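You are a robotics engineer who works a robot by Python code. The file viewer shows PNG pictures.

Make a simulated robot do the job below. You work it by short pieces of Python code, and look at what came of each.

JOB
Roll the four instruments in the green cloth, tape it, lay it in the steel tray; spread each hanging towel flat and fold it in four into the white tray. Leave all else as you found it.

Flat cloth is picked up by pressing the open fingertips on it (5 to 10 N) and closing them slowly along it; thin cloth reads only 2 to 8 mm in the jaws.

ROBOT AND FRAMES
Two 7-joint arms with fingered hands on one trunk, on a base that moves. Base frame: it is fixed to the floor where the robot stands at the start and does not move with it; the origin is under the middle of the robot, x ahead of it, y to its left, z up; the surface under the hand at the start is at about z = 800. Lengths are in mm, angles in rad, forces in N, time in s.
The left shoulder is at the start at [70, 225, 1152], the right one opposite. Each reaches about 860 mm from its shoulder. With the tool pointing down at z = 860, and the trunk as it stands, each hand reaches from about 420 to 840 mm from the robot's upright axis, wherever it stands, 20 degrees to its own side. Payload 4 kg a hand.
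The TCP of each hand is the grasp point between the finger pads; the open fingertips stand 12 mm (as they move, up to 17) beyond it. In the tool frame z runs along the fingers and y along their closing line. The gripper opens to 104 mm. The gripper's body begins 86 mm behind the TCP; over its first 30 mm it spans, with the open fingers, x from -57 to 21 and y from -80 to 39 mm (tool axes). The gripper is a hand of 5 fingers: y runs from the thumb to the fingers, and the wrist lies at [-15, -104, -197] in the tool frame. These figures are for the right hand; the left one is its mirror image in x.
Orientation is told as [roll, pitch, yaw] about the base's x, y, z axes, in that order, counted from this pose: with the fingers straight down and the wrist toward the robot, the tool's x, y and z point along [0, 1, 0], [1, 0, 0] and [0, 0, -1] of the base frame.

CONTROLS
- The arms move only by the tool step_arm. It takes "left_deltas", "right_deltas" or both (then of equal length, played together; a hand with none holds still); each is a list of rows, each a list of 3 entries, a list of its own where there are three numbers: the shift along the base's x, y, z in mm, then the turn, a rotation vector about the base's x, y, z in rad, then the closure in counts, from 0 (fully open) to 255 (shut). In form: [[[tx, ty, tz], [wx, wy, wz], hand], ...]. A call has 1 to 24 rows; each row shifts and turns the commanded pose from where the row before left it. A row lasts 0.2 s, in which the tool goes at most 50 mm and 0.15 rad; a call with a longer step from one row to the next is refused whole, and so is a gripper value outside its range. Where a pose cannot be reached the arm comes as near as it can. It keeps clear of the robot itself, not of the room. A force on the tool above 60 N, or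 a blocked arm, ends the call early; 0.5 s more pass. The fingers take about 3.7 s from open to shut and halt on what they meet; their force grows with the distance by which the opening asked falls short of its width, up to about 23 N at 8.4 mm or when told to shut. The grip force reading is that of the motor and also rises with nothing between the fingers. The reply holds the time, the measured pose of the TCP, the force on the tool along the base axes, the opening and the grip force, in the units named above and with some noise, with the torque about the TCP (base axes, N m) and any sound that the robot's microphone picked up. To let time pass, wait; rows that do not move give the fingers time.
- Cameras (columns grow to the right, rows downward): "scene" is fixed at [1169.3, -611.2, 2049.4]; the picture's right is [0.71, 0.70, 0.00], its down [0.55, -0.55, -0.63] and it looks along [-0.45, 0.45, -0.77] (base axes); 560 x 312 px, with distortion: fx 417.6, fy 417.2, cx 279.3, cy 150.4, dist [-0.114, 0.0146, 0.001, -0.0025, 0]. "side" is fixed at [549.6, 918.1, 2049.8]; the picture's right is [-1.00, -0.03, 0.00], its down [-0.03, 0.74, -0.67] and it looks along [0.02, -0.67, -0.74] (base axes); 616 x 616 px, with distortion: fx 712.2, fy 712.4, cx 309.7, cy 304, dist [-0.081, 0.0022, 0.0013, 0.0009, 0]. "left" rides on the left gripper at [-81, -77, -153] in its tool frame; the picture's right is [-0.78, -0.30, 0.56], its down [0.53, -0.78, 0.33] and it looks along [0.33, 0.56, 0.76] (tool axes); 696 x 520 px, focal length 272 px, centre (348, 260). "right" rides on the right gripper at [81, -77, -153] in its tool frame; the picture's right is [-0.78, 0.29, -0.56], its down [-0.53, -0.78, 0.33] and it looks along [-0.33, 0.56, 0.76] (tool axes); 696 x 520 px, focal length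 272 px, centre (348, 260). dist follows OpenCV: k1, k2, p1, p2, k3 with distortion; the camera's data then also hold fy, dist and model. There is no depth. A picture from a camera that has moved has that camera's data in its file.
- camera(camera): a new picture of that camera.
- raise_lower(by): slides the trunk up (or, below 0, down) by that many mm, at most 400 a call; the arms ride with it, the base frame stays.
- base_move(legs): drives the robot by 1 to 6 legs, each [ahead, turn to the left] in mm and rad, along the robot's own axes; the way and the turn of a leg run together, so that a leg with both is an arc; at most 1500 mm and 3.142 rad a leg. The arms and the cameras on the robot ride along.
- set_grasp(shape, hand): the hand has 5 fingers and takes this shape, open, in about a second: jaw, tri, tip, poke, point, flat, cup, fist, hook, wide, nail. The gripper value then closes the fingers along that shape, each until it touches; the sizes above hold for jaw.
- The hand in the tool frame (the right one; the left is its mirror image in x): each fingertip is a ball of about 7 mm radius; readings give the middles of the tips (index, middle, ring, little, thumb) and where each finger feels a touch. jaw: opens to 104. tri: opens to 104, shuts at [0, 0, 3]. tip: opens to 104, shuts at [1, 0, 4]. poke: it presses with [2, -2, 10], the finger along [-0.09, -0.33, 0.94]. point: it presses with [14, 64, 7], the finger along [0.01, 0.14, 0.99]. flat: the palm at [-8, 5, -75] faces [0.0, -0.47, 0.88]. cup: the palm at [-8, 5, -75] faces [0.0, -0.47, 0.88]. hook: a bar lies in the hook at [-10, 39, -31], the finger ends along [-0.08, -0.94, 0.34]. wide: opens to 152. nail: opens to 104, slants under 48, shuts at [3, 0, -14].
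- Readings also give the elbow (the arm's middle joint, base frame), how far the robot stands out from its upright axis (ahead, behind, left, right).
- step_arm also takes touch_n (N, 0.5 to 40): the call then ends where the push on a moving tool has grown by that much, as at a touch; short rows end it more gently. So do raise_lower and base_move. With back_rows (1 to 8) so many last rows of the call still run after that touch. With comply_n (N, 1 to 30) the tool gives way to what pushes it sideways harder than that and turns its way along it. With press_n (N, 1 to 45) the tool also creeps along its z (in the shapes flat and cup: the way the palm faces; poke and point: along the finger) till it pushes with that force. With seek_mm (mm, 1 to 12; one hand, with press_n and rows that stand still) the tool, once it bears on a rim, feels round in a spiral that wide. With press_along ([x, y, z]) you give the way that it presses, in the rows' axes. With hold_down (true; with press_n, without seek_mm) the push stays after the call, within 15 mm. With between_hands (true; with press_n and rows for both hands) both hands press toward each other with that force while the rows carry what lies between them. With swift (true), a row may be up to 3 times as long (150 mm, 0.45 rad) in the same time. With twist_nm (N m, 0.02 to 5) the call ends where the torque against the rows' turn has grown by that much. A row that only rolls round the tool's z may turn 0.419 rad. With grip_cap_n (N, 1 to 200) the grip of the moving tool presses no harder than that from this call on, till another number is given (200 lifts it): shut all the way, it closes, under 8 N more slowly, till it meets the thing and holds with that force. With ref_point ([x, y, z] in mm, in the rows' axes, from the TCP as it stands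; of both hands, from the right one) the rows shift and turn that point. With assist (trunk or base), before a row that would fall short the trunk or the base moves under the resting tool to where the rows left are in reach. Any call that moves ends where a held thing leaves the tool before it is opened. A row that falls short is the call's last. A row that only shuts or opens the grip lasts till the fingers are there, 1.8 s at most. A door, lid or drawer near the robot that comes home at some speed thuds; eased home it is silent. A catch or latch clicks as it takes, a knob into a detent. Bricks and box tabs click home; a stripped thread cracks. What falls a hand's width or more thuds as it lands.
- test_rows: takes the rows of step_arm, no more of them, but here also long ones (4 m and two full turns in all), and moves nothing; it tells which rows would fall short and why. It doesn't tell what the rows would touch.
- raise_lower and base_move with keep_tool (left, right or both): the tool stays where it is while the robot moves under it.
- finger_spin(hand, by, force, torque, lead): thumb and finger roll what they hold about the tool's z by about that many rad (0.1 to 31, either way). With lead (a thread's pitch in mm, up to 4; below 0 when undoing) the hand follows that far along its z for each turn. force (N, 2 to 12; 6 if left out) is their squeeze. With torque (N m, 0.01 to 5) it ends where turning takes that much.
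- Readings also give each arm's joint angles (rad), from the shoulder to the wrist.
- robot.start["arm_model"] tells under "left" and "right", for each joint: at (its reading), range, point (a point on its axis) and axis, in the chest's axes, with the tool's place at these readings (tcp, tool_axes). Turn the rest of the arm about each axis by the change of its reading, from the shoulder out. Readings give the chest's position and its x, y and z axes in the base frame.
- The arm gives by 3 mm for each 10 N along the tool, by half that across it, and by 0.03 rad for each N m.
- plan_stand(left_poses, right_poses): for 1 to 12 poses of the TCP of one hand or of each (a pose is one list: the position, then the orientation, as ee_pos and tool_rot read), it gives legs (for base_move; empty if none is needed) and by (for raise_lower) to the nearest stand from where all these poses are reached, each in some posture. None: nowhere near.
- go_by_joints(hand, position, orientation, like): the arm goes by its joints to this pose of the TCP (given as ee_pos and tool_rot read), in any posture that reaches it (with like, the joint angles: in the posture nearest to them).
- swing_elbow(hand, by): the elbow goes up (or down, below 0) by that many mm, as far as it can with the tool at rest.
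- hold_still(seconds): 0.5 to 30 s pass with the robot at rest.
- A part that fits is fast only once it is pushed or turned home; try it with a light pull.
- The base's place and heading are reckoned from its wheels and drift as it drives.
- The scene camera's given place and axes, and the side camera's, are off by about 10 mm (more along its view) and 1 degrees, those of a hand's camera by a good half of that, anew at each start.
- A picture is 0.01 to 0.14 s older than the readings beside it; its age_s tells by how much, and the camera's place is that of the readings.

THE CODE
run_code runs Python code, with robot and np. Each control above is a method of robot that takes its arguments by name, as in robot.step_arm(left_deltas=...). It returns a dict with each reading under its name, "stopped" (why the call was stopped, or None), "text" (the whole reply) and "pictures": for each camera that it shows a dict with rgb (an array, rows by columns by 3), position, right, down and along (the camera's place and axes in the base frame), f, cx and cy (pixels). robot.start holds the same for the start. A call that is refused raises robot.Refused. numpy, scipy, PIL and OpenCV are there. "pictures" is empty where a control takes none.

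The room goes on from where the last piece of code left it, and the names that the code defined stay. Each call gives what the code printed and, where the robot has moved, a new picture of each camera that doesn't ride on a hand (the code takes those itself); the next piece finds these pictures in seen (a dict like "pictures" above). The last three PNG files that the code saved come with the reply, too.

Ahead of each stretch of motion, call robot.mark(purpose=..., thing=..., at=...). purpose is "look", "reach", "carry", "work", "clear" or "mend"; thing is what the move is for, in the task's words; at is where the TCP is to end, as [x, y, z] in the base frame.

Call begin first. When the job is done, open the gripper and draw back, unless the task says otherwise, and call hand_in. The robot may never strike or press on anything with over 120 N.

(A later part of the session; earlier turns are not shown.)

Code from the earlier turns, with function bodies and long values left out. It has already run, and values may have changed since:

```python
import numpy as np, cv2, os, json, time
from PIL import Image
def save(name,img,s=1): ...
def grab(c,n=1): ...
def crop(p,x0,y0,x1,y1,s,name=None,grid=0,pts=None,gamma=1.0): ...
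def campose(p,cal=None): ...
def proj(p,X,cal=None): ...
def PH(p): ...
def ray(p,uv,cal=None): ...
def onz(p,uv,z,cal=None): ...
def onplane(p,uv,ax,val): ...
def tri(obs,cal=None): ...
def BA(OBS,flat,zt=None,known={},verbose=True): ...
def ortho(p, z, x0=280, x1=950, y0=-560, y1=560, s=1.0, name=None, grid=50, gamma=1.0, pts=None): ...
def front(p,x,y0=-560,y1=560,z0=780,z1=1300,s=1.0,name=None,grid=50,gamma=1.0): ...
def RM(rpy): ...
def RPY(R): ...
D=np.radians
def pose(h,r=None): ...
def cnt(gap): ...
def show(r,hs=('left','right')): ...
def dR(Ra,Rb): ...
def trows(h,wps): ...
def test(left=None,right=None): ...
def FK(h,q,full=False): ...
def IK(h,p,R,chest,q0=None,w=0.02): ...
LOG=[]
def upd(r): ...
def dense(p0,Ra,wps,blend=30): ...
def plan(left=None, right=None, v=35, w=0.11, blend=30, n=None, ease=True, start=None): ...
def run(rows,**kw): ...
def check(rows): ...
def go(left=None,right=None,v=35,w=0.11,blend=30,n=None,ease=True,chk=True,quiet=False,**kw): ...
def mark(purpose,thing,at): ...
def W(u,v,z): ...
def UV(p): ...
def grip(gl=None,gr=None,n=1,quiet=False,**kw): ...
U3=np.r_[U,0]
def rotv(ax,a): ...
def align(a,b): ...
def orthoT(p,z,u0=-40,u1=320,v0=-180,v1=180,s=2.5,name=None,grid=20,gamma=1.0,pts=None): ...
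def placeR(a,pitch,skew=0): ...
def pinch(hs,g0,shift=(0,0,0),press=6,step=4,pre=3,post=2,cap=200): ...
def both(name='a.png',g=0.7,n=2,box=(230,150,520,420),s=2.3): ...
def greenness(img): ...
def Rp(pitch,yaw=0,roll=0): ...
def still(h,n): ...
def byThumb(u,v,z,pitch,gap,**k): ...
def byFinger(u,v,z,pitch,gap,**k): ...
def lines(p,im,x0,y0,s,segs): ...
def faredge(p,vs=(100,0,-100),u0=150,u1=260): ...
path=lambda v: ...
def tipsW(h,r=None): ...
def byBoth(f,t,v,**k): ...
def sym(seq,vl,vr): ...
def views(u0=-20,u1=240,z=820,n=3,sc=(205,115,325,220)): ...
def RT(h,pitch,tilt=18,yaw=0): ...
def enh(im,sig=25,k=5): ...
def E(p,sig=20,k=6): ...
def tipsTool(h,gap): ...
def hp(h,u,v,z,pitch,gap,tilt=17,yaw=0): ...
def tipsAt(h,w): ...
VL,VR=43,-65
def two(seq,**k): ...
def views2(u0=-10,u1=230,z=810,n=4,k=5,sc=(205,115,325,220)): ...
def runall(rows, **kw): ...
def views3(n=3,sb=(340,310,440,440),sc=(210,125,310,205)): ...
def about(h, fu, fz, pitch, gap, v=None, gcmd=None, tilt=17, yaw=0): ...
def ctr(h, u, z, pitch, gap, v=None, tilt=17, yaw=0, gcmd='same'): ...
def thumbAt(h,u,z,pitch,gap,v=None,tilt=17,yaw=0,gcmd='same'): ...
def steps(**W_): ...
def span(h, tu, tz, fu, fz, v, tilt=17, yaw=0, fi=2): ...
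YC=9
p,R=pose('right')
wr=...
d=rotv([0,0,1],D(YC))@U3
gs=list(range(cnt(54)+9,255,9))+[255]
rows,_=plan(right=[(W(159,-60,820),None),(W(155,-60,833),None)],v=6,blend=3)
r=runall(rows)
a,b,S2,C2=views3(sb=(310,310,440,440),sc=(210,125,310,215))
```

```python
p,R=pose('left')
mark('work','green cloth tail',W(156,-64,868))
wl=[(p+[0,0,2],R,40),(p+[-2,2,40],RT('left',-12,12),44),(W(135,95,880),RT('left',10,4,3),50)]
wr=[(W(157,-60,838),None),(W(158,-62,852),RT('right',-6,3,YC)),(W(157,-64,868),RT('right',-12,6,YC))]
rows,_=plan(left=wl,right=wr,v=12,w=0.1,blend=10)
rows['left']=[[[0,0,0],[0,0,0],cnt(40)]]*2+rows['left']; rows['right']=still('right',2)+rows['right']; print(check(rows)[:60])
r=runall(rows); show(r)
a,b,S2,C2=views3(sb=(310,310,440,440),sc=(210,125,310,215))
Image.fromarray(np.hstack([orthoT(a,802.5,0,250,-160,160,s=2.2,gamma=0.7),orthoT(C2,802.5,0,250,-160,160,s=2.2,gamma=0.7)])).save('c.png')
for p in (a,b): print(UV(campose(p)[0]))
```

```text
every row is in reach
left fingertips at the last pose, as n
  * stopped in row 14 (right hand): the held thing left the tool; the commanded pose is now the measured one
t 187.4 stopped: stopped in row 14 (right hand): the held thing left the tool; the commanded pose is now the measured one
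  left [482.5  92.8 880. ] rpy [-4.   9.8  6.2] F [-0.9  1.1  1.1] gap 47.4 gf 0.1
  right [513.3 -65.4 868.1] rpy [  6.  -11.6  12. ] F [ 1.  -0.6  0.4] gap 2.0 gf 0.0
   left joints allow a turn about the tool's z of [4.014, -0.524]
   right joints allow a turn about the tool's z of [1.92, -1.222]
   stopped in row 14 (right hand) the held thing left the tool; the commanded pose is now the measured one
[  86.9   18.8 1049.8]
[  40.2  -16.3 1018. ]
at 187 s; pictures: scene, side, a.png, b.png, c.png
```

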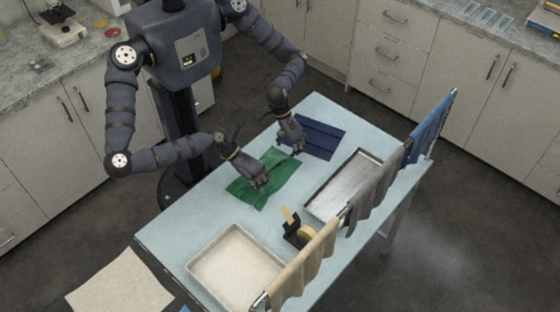

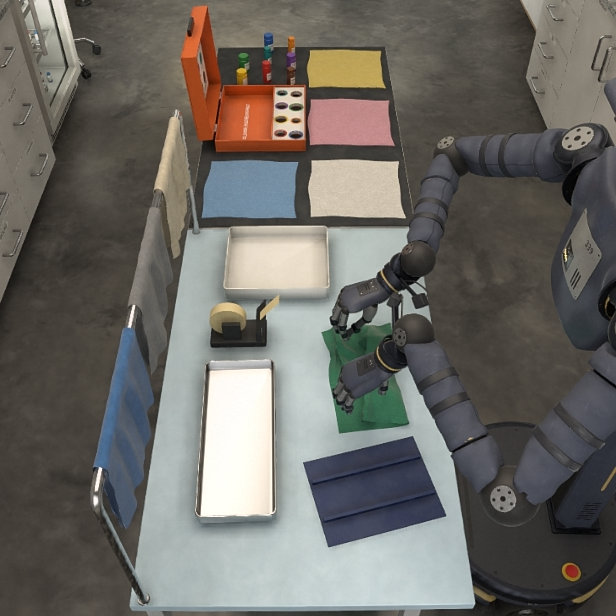

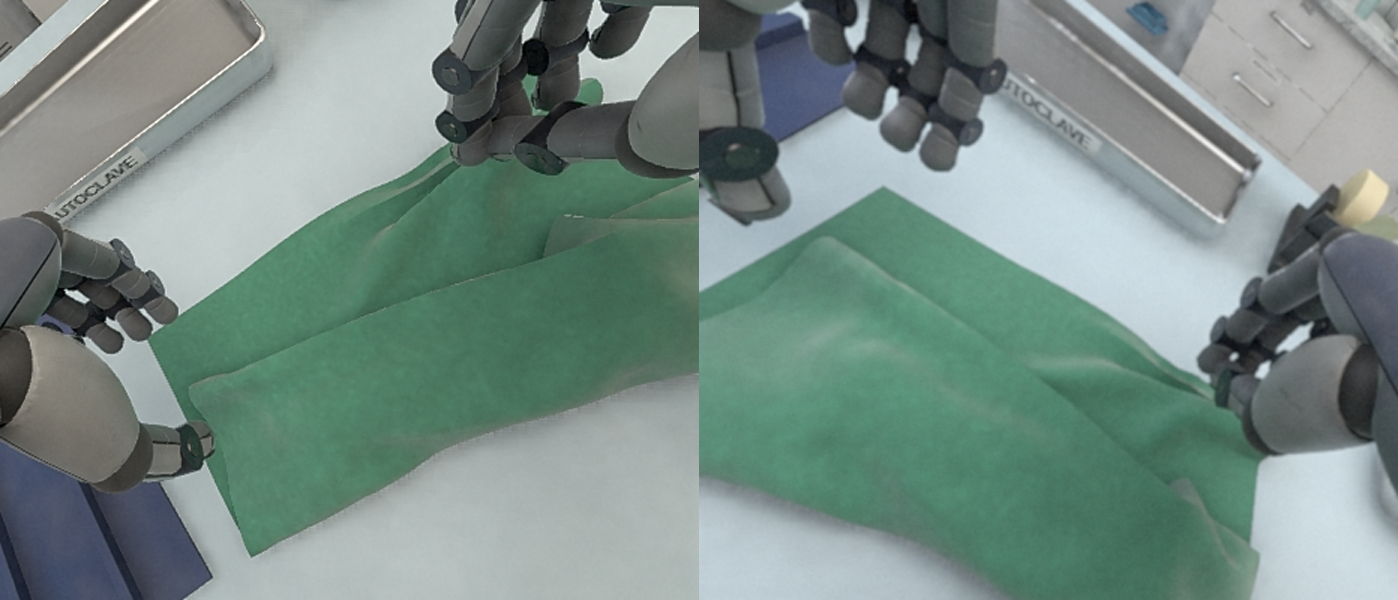

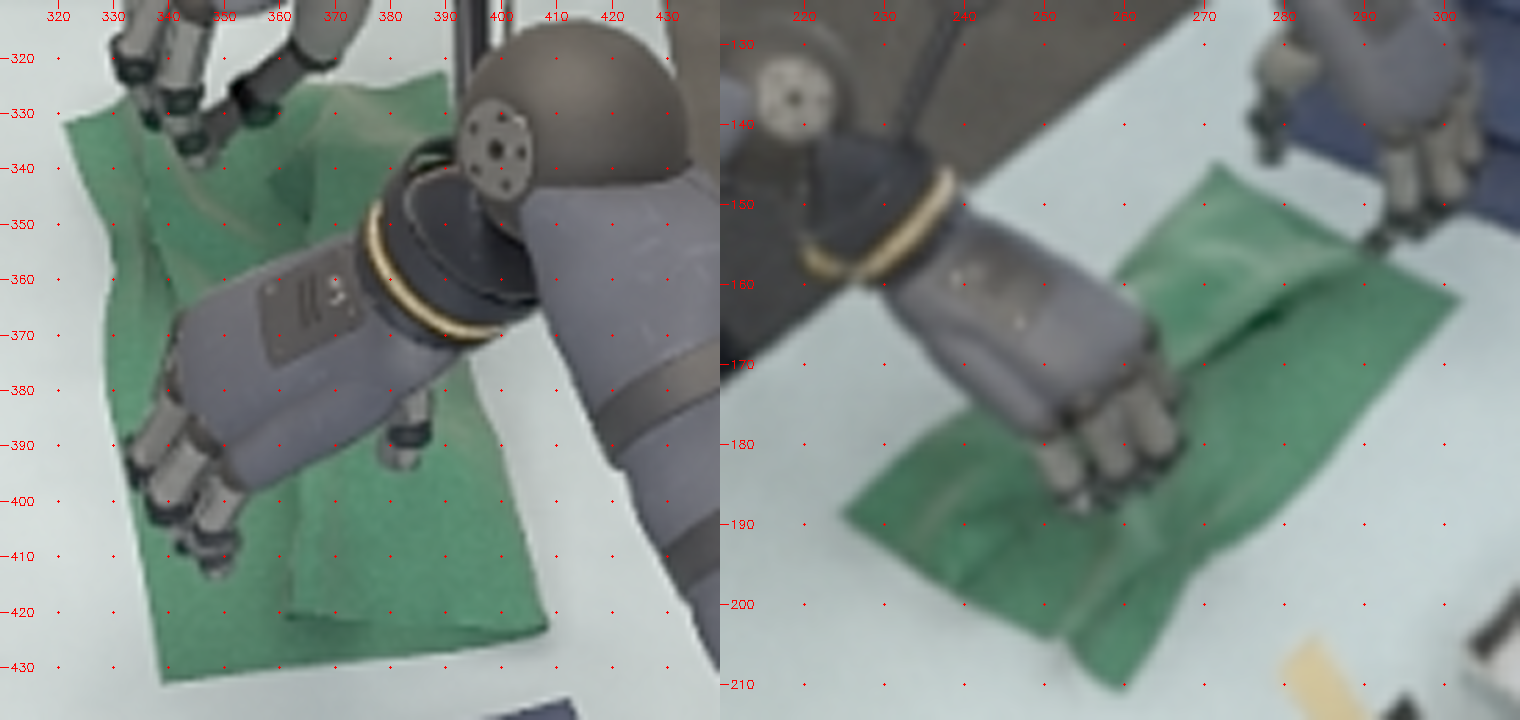

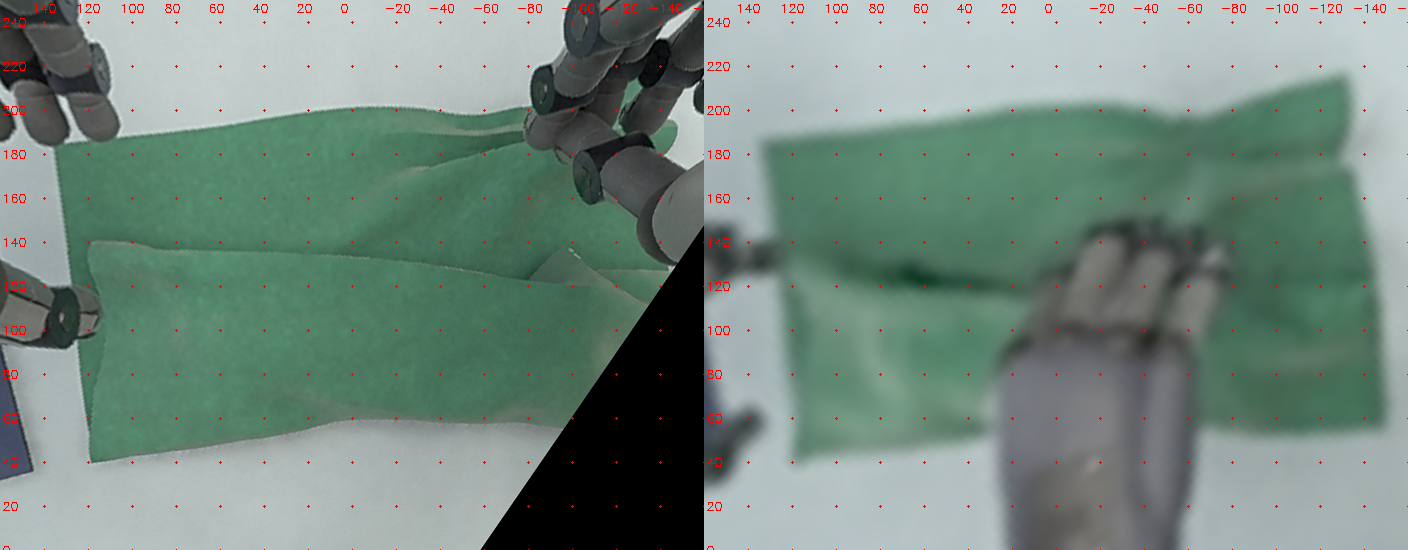

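```python
a,b,S2,C2=views3(6,None,None) if False else (None,None,None,None)
import inspect
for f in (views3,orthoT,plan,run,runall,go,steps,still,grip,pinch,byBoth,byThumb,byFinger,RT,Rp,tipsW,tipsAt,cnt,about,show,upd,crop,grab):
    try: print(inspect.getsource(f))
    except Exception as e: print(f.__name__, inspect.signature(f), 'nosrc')
```

```text
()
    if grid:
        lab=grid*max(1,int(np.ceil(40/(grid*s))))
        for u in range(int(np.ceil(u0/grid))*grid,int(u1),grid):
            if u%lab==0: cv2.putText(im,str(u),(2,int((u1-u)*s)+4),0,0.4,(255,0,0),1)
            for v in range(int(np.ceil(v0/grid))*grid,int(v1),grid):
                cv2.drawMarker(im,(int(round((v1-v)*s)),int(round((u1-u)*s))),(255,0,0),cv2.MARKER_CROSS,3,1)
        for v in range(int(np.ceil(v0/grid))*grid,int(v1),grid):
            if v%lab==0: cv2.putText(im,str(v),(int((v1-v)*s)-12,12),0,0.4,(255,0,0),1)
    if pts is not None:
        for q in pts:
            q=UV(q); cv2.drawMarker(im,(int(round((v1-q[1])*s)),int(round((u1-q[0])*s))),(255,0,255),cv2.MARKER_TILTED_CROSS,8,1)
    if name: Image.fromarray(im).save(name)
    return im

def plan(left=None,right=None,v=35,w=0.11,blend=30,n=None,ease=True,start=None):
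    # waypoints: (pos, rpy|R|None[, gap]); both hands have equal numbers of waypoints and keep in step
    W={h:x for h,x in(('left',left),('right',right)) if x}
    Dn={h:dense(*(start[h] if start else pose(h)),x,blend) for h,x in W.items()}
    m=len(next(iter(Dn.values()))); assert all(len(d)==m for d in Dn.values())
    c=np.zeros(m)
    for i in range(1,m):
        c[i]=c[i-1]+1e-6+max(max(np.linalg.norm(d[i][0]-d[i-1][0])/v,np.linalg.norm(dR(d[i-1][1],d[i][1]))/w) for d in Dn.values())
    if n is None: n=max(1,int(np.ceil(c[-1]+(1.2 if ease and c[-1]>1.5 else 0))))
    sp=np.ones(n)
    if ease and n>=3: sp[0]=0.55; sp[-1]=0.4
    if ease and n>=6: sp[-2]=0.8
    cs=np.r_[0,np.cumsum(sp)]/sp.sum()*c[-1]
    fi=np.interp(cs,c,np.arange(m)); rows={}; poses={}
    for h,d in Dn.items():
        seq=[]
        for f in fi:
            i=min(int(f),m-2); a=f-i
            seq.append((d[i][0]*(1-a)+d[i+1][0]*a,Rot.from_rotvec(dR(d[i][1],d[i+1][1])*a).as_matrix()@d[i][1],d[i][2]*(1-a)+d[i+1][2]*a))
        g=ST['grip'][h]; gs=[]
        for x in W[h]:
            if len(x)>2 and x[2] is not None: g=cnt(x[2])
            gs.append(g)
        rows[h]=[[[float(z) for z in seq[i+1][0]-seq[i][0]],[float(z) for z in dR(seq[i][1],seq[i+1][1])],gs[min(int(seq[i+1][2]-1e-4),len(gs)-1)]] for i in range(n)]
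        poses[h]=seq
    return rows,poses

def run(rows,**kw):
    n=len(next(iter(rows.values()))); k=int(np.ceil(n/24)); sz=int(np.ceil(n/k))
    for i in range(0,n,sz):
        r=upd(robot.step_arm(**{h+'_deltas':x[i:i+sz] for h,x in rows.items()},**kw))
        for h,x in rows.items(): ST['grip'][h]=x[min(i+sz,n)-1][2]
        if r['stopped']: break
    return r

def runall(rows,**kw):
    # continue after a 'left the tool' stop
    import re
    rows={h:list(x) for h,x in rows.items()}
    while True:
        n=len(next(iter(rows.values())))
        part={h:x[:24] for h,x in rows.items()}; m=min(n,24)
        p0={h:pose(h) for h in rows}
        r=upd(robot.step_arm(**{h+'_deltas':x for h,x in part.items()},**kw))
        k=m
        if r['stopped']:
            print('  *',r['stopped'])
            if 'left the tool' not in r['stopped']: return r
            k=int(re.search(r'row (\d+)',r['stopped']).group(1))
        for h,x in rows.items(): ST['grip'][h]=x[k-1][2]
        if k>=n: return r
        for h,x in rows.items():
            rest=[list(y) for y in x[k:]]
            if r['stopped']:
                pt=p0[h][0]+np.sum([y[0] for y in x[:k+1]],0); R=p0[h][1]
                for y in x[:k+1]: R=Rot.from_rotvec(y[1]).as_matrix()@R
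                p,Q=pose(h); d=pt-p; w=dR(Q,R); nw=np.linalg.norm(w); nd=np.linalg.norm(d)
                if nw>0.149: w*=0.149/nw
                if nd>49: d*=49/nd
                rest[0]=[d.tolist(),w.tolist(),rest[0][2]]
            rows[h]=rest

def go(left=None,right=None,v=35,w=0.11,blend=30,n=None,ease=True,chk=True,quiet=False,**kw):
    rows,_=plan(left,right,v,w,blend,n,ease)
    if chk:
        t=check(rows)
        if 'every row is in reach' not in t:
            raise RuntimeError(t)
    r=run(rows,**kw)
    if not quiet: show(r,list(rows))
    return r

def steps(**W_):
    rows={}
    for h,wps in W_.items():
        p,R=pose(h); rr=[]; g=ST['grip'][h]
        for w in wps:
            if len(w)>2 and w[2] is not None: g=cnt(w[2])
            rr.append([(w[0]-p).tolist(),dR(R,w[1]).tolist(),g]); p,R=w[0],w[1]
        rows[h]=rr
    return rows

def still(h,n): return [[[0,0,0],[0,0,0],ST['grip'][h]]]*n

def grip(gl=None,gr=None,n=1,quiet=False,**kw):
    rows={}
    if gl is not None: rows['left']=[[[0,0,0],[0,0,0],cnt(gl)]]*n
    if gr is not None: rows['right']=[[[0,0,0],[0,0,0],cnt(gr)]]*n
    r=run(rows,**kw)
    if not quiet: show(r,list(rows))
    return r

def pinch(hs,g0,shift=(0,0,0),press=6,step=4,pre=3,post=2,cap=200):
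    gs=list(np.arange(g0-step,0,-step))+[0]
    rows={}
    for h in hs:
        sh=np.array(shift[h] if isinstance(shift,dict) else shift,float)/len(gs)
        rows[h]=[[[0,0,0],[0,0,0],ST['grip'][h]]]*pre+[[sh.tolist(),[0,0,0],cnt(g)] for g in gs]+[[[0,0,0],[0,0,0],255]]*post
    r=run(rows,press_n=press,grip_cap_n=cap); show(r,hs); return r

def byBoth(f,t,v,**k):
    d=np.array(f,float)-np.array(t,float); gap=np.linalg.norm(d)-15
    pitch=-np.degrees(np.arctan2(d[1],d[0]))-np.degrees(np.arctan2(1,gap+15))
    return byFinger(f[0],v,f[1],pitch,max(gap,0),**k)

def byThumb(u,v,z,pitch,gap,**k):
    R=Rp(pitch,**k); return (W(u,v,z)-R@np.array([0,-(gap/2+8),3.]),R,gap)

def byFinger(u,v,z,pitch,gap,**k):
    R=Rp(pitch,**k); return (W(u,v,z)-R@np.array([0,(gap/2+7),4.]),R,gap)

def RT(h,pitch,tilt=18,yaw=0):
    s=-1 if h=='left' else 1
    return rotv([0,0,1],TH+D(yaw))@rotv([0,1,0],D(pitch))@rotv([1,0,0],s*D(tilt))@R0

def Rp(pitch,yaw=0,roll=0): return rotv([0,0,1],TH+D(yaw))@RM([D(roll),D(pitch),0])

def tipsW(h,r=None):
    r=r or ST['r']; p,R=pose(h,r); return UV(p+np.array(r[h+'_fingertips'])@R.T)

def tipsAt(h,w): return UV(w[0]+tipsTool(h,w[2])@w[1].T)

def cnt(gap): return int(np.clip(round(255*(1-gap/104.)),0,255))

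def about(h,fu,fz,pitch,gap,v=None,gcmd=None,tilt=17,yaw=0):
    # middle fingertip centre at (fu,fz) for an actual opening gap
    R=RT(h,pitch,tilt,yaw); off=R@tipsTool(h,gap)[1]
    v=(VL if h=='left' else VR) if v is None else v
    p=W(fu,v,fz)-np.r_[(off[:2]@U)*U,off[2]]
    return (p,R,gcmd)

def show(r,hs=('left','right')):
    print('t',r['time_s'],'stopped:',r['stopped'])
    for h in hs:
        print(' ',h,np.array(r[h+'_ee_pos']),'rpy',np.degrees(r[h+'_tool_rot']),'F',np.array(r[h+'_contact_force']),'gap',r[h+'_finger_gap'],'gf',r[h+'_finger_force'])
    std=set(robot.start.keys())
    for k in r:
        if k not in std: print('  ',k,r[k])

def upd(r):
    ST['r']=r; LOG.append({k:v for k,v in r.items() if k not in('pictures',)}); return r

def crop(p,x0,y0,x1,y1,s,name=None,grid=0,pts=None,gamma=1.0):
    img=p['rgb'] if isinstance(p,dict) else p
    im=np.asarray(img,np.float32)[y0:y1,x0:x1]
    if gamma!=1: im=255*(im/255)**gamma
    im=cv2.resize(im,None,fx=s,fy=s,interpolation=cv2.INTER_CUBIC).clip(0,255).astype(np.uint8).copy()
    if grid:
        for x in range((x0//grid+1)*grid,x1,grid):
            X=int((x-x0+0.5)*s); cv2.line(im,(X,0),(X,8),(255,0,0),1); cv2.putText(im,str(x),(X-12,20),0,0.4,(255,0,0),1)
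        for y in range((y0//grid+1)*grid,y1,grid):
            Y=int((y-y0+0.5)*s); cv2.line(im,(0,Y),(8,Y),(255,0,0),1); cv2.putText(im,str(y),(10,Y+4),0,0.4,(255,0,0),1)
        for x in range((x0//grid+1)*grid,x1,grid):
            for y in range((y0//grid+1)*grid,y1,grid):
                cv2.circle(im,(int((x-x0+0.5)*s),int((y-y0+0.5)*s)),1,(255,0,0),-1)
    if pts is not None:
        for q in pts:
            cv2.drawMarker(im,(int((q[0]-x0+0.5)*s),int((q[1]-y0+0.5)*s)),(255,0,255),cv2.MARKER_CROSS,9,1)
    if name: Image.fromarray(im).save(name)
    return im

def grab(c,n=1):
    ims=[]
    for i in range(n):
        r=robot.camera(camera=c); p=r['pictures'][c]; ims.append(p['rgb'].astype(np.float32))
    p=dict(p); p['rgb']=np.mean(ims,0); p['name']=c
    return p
at 187 s; pictures: none, as the robot has not moved
```

```python
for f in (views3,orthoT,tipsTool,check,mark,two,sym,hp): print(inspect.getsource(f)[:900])
a,b,S2,C2=views3()
```

```text
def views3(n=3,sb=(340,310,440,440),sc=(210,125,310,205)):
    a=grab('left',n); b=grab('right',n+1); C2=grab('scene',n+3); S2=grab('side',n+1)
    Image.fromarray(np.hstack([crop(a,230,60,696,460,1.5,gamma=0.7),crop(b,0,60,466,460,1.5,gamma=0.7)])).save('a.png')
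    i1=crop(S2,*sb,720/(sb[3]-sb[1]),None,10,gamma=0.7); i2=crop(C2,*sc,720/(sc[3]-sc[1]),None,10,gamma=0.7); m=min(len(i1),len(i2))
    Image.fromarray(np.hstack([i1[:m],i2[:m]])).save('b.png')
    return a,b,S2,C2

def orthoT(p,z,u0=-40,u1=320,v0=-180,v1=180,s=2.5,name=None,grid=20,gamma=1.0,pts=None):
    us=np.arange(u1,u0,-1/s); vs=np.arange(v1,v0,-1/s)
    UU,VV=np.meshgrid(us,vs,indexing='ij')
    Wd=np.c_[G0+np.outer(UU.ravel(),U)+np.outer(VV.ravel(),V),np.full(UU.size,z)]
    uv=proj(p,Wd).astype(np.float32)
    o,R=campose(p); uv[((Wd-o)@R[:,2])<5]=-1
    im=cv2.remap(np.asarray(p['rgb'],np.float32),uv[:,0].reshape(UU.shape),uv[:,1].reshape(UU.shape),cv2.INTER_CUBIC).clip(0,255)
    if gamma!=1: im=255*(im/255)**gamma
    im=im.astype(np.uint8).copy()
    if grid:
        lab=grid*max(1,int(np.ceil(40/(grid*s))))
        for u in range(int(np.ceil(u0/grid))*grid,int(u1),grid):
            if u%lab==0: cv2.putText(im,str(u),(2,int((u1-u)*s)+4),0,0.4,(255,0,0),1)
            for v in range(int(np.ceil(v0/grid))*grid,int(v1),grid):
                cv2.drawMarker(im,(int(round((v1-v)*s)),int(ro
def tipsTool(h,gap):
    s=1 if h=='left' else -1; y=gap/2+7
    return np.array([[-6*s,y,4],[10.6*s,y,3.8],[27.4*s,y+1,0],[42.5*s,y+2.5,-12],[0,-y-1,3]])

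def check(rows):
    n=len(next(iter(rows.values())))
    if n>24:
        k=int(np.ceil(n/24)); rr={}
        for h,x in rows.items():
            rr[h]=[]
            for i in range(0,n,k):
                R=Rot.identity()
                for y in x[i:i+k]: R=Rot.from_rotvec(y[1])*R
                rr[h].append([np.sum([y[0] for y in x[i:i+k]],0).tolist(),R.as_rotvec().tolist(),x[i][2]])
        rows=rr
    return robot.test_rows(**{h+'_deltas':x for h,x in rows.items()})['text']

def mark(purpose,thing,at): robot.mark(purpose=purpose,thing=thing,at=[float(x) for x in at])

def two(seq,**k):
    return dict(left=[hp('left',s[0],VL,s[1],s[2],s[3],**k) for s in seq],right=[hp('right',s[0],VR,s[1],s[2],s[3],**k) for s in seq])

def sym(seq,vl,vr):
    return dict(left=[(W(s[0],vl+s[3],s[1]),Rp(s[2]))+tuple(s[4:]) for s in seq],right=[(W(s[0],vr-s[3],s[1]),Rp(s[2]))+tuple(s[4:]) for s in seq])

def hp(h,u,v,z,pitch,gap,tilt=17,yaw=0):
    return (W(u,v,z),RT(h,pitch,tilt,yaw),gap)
at 187 s; pictures: a.png, b.png
```

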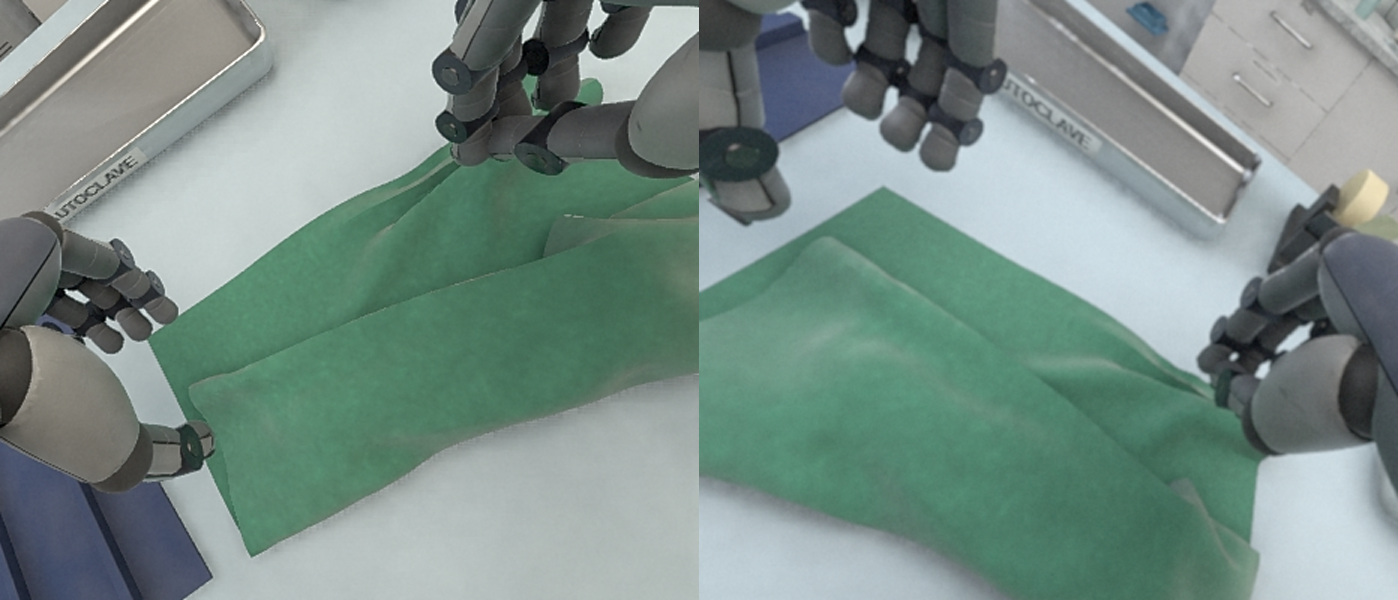

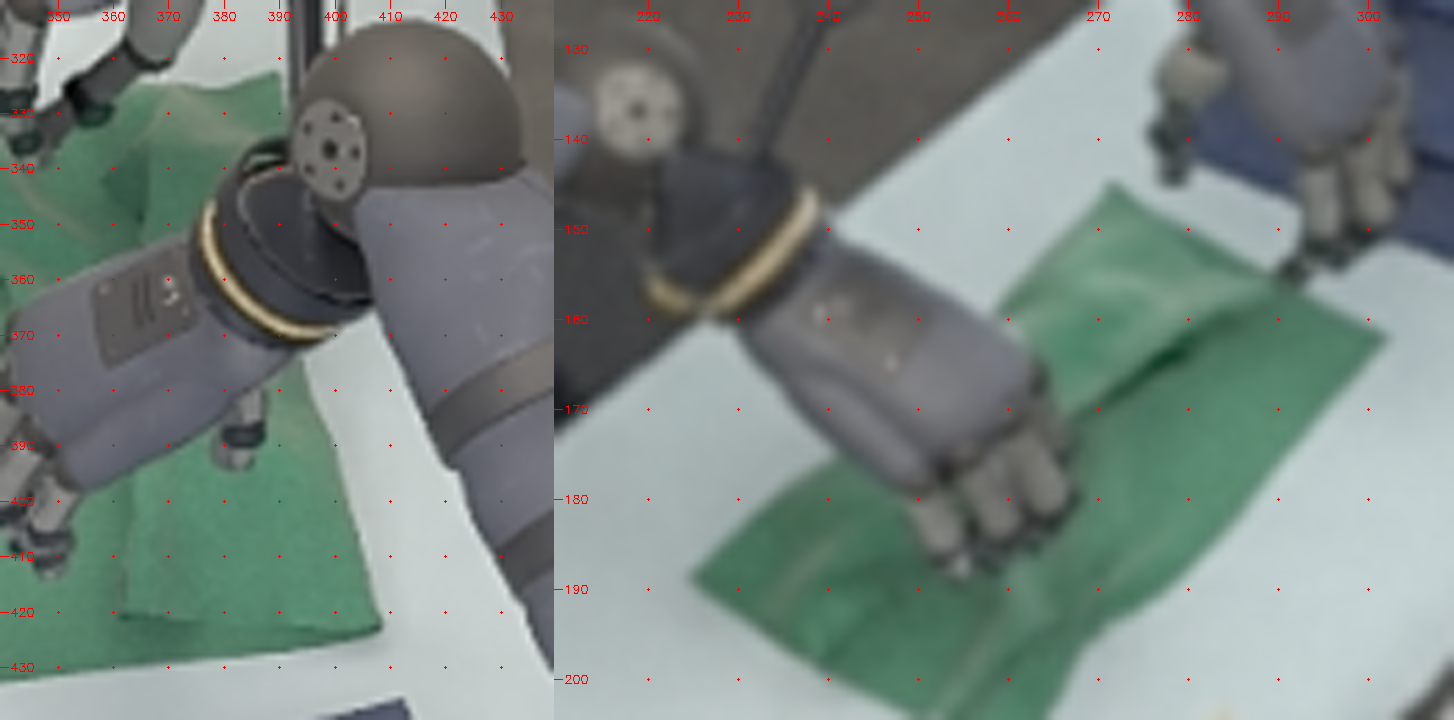

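```python
i1=orthoT(a,803,0,260,-180,160,2.2,None,20,0.7); i2=orthoT(b,803,0,260,-180,160,2.2,None,20,0.7)
Image.fromarray(np.hstack([i1,i2])).save('a.png')
crop(S2,0,0,616,616,1.7,'b.png'); crop(C2,0,0,560,312,2.4,'c.png')
print(tipsW('right'),tipsW('left'))
```

```text
[[ 164.6  -56.6  866. ]
 [ 167.2  -73.1  864.7]
 [ 165.4  -89.6  865. ]
 [ 166.9 -107.3  876.5]
 [ 157.3  -66.2  868.3]] [[165.6  90.5 869.8]
 [165.1 107.4 870.2]
 [164.9 124.6 872.6]
 [167.5 139.  882.8]
 [101.9  93.2 882.2]]
at 187 s; pictures: a.png, b.png, c.png
```

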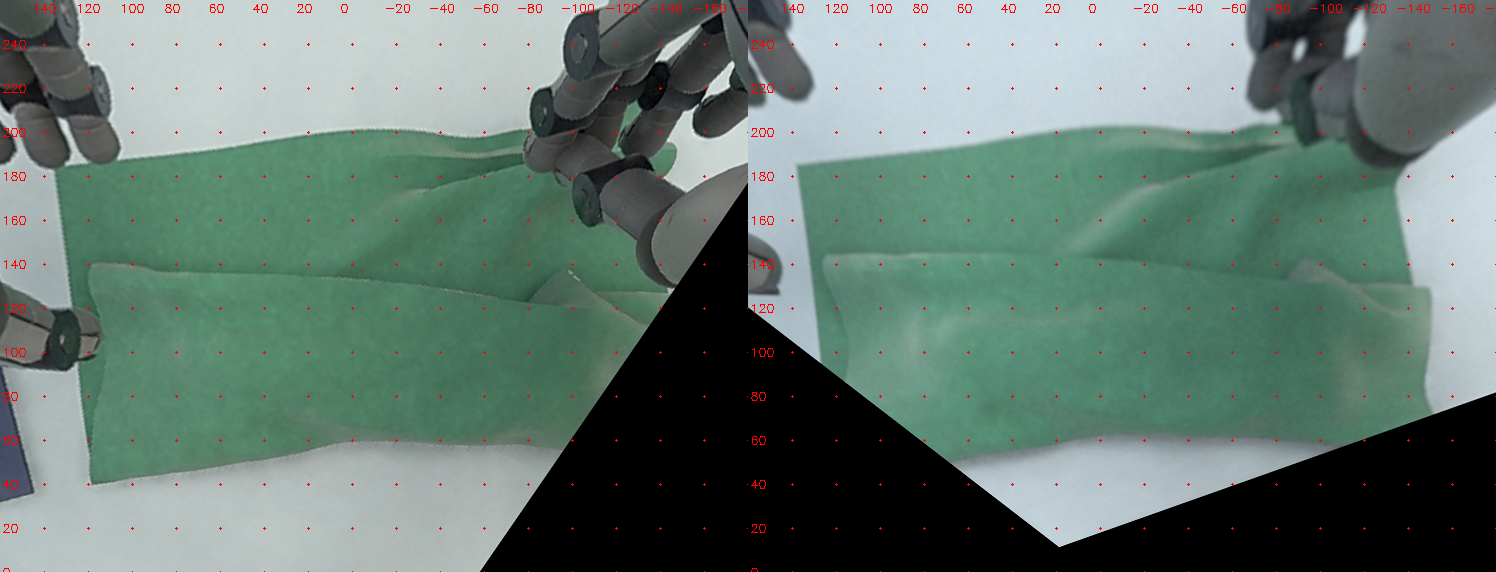

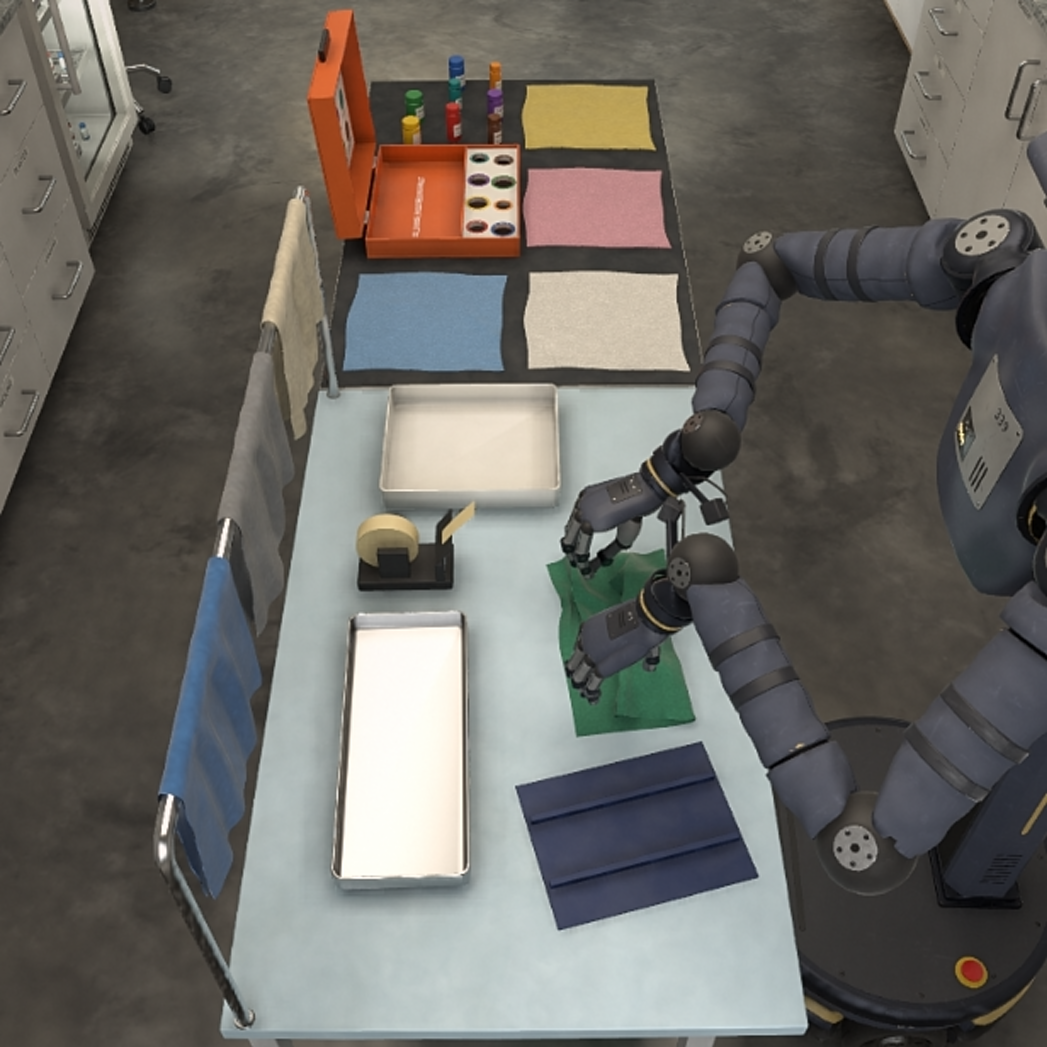

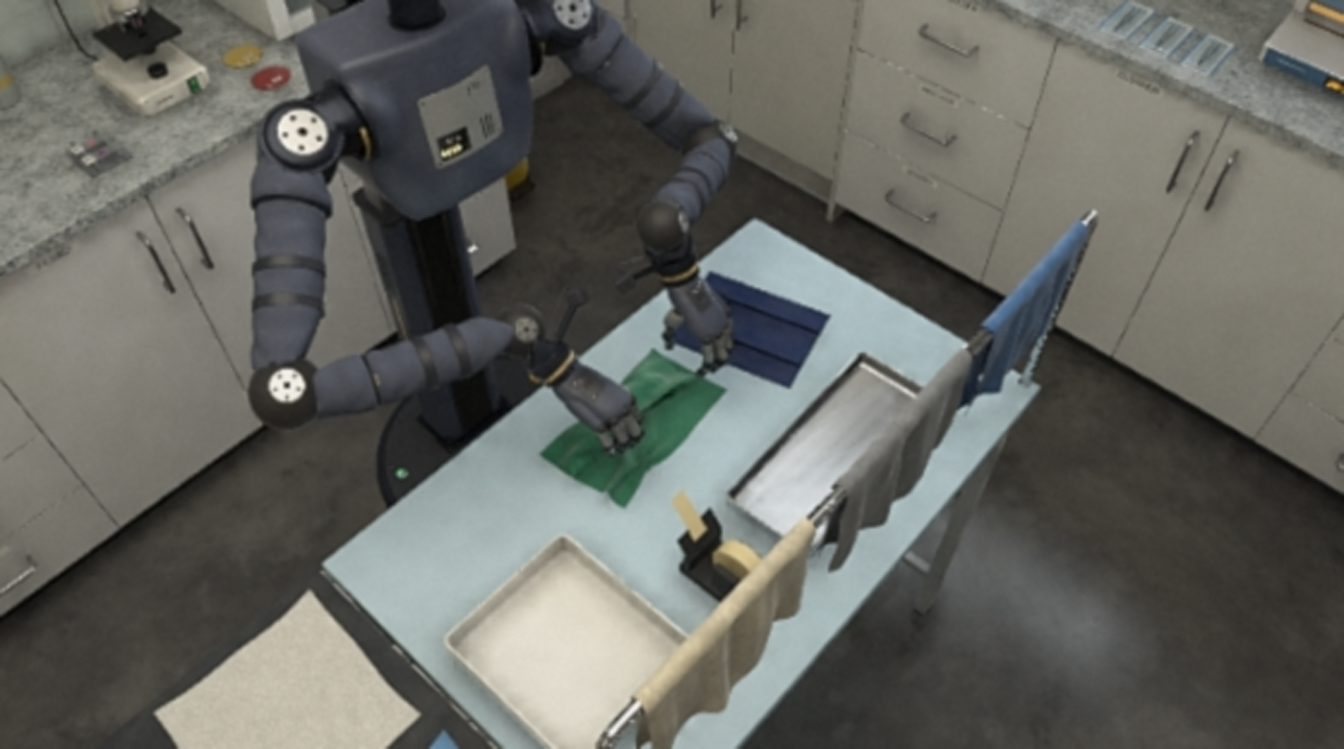

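```python
print(len(LOG)); print([k for k in LOG[-1].keys()])
for r in LOG[-7:]:
    print(r['time_s'],r['stopped'],UV(np.array(r['right_ee_pos'])),np.degrees(r['right_tool_rot']),r['right_finger_gap'],r['right_finger_force'],r['right_contact_force'])
    print(tipsW('right',r)[[0,1,2,4]].tolist())
print(LOG[-2]['text'])
i1=orthoT(C2,803,0,260,-180,160,2.2,None,20,0.7); i2=orthoT(S2,803,0,260,-180,160,2.2,None,20,0.7)
Image.fromarray(np.hstack([i1,i2])).save('a.png')
```

```text
68
['stopped', 'text', 'time_s', 'left_ee_pos', 'left_tool_rot', 'left_contact_force', 'left_moment', 'left_finger_gap', 'left_finger_force', 'left_shape', 'left_fingertips', 'left_joint angles', 'left_elbow', 'right_ee_pos', 'right_tool_rot', 'right_contact_force', 'right_moment', 'right_finger_gap', 'right_finger_force', 'right_shape', 'right_fingertips', 'right_joint angles', 'right_elbow', "left joints allow a turn about the tool's z of", "right joints allow a turn about the tool's z of", 'trunk travel left (down, up)', 'robot x, y, heading', 'stands out', 'chest position', 'chest axes', 'stopped in row 14 (right hand)']
170.4 None [ 89.7 -65.3 815.9] [17.1 -3.4  3.3] 38.8 2.4 [0.6, 1.5, 2.2]
[[115.36991191576287, -58.916334571241535, 816.0031302146634], [117.30815874049183, -75.24772758568007, 811.4010870320785], [112.78096670457853, -91.15433970641287, 809.3850951892082], [63.330550259683534, -64.51594457634039, 812.105796995836]]
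175.0 None [172.8 -57.4 835.4] [ 0.2  1.  12.1] 54.4 0.0 [-1.0, -2.7, 2.5]
[[205.07977255668965, -46.202584536855554, 831.0120624935485], [207.65929891777245, -63.108300563480306, 831.3625041857057], [212.33977331091018, -78.17364131590594, 835.1754646455695], [138.7742376405369, -62.669381426970844, 833.6198661024379]]
176.2 None [170.1 -58.5 816.2] [ 0.2  1.  12.1] 54.4 0.1 [-0.1, -2.1, 0.9]
[[202.41868263825975, -47.2602236274866, 811.8120624935485], [204.99820899934255, -64.16593965411136, 812.1625041857058], [209.67868339248025, -79.23128040653697, 815.9754646455696], [136.11314772210702, -63.727020517601886, 814.4198661024379]]
177.7 None [171.3 -58.3 812.2] [ 0.   0.4 12.1] 53.8 0.0 [0.3, -1.9, 9.5]
[[203.02808227395366, -47.514314918790745, 807.9683998918119], [206.07875036903323, -64.2431181288855, 807.8656023646685], [210.78852783422963, -79.08956177735188, 812.4493897966117], [137.24487504754342, -63.59052620233448, 810.0408568332314]]
181.7 None [160.7 -58.9 810.7] [ 0.1  0.7 12.1] 6.8 13.9 [3.9, -1.3, 7.5]
[[167.23056261623248, -51.729419840460395, 808.421164100043], [170.24314204732747, -68.16190142802223, 809.0829148429845], [170.98327233001422, -84.24678950025576, 810.5724056514053], [162.25792638693304, -59.61261711397699, 813.1812155365171]]
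183.2 None [153.7 -60.9 829.1] [-0.1  1.1 12.1] 6.6 14.0 [-0.3, -0.6, 0.6]
[[158.9781261068081, -54.26286512930982, 826.669329003736], [163.21921731455987, -70.0929916378887, 827.4694790458652], [163.96995249245612, -86.17012746007711, 829.0353974497341], [156.68274966873508, -62.312579579667386, 830.6522104073487]]
187.4 stopped in row 14 (right hand): the held thing left the tool; the commanded pose is now the measured one [156.8 -64.5 868.1] [  6.  -11.6  12. ] 2.0 0.0 [1.0, -0.6, 0.4]
[[164.56399939208438, -56.608102695323005, 866.0175901918597], [167.18910381670705, -73.06051315512322, 864.7499085196393], [165.38687058810274, -89.642975687428, 865.0026767028094], [157.32805087371432, -66.19882501219746, 868.2779208048686]]
time_s: 183.2
left_ee_pos: [431.8, 38.1, 822.9]
left_tool_rot: [-0.292, -0.415, 0.052]
left_contact_force: [-3.4, 1.5, -1.0]
left_moment: [-0.07, -0.36, -0.01]
left_finger_gap: 17.6
left_finger_force: 0.4
left_shape: jaw
left_fingertips: [[-5.7, 18.1, 4.0], [10.8, 16.1, 3.4], [26.9, 10.2, 0.7], [42.4, 12.1, -11.9], [0.2, -19.0, 2.6]]
left_joint angles: [0.291, 0.593, -1.237, 2.07, -0.569, -1.133, 1.606]
left_elbow: [158.0, 394.0, 962.0]
right_ee_pos: [510.0, -61.9, 829.1]
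right_tool_rot: [-0.002, 0.019, 0.211]
right_contact_force: [-0.3, -0.6, 0.6]
right_moment: [0.13, -0.04, -0.12]
right_finger_gap: 6.6
right_finger_force: 14.0
right_shape: jaw
right_fingertips: [[5.7, 6.3, 2.3], [-10.6, 8.0, 1.5], [-26.6, 6.2, 0.0], [-42.9, 8.3, -12.2], [-1.9, 2.7, -1.6]]
right_joint angles: [1.012, 0.572, -1.541, 1.838, 0.45, -1.182, 1.243]
right_elbow: [315.0, -387.0, 1080.0]
right joints allow a turn about the tool's z of: [2.094, -0.873]
trunk travel left (down, up): [-727.0, 213.0]
robot x, y, heading: [-4.2, -2.6, 0.003]
stands out: [560.0, 270.0, 470.0, 450.0]
chest position: [0.2, 0.0, 1232.1]
chest axes: [[1.0, 0.0, -0.0001], [0.0, 1.0, -0.0001], [0.0001, 0.0001, 1.0]]
at 187 s; pictures: a.png
```

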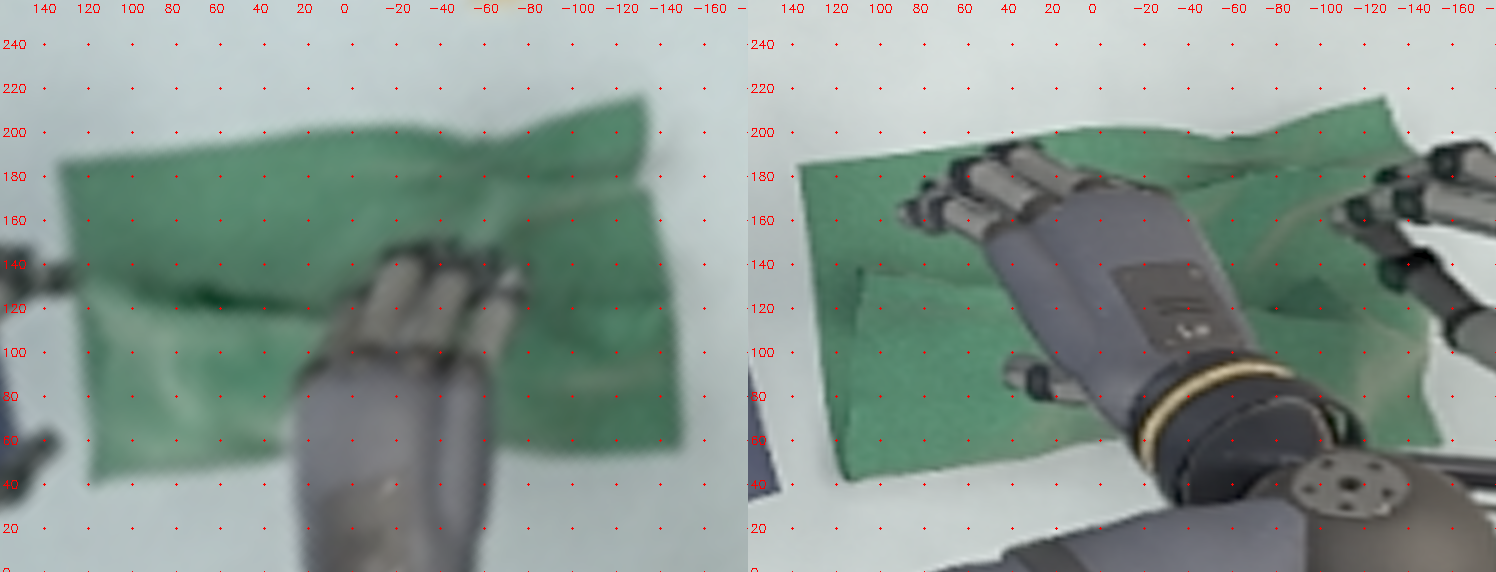

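```python
Rr=Rp(0.5,9); g=48
tt=tipsTool('right',g)
P=W(196,-63,808)-Rr@tt[1]; P[2]=816.5
print(UV(P),tipsAt('right',(P,Rr,g)))
mark('mend','green cloth',P)
rows,_=plan(right=[(P+[0,0,30],Rr,g),(P,Rr,g)],n=10,blend=10)
print(check(rows)); r=run(rows); show(r,['right']); print(tipsW('right'))
a,b,S2,C2=views3()
```

```text
[163.8 -57.4 816.5] [[193.4 -46.6 812.2]
 [196.  -63.  812.4]
 [199.6 -79.4 816.2]
 [203.6 -94.1 828.2]
 [132.1 -62.4 813.8]]
every row is in reach
right fingertips at the last pose, as now bent (base frame): [[526.0, -50.0, 812.0], [530.0, -67.0, 812.0], [529.0, -83.0, 815.0], [534.0, -99.0, 828.0], [520.0, -59.0, 816.0]]
t 189.9 stopped: None
  right [520.1 -57.5 816.2] rpy [ 0.1  0.3 12.2] F [-0.2  0.5  0.8] gap 45.2 gf 0.1
   right joints allow a turn about the tool's z of [2.269, -0.873]
[[193.6 -46.  812.2]
 [196.1 -62.7 811.9]
 [199.1 -78.8 816.3]
 [203.8 -93.8 828.9]
 [132.9 -62.  813.6]]
at 190 s; pictures: scene, side, a.png, b.png
```

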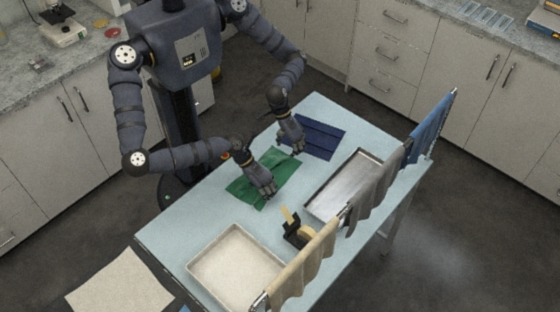

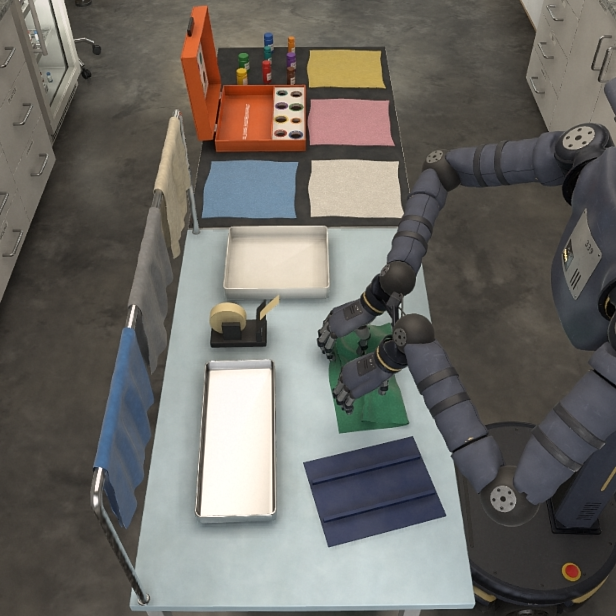

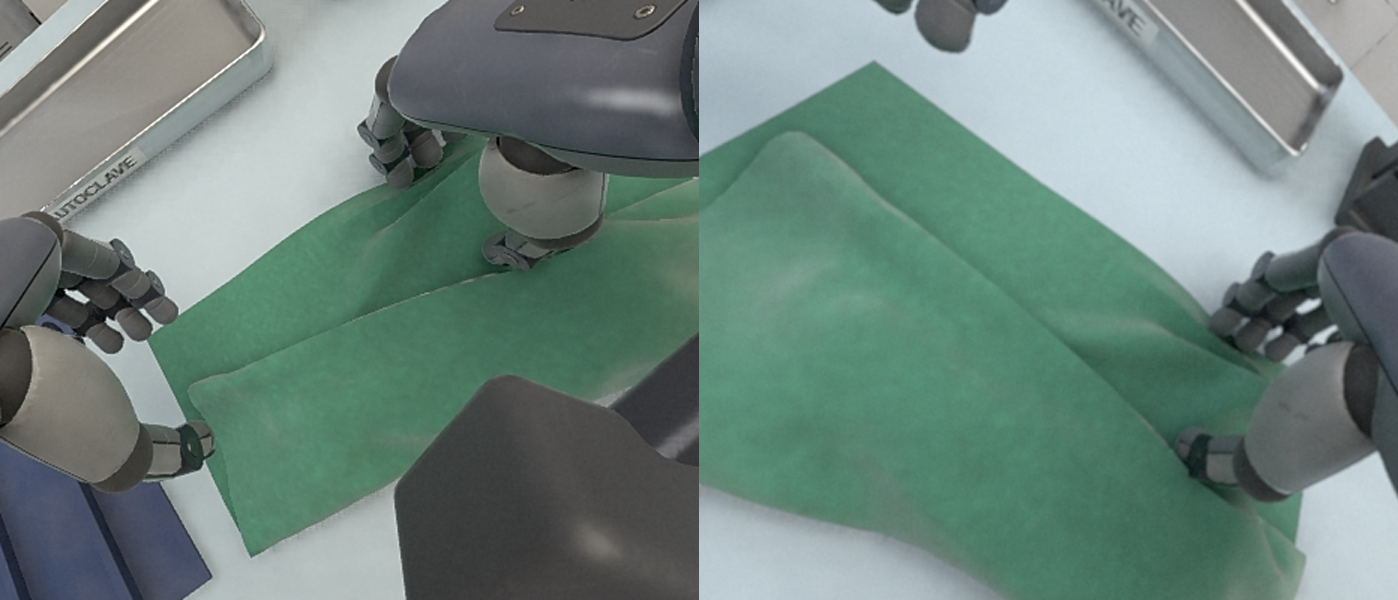

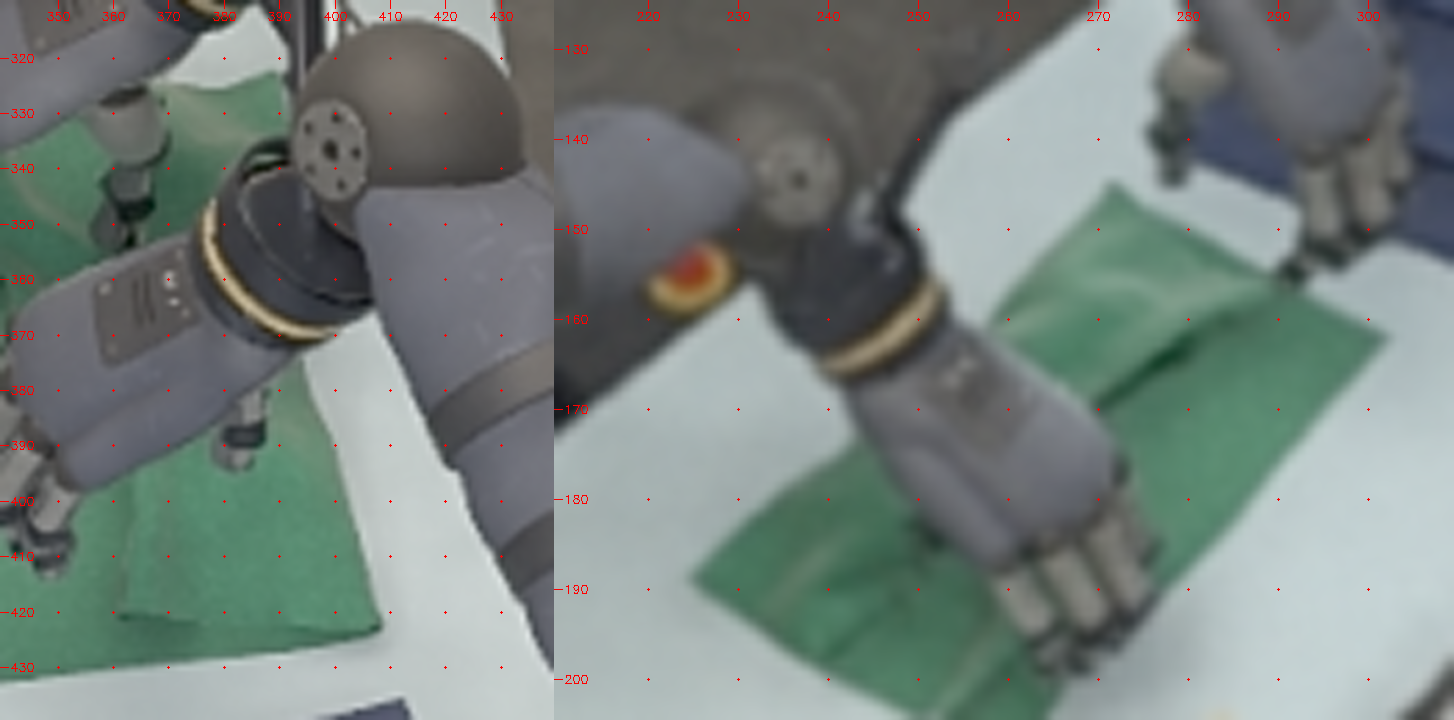

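```python
pts=proj(b,np.array([W(*q) for q in tipsW('right')])); print(pts)
i1=crop(b,300,200,420,360,5,None,0,None,0.6)
pa=proj(a,np.array([W(*q) for q in tipsW('right')])); print(pa)
i2=crop(a,450,110,610,270,5,None,0,None,0.6)
Image.fromarray(np.hstack([i1,i2])).save('a.png')
```

```text
[[346.7 276.4]
 [363.1 287.6]
 [382.  296. ]
 [407.6 299.5]
 [326.5 359.1]]
[[492.9 179.2]
 [511.4 166. ]
 [530.1 149. ]
 [549.5 123.1]
 [560.  227.6]]
at 190 s; pictures: a.png
```

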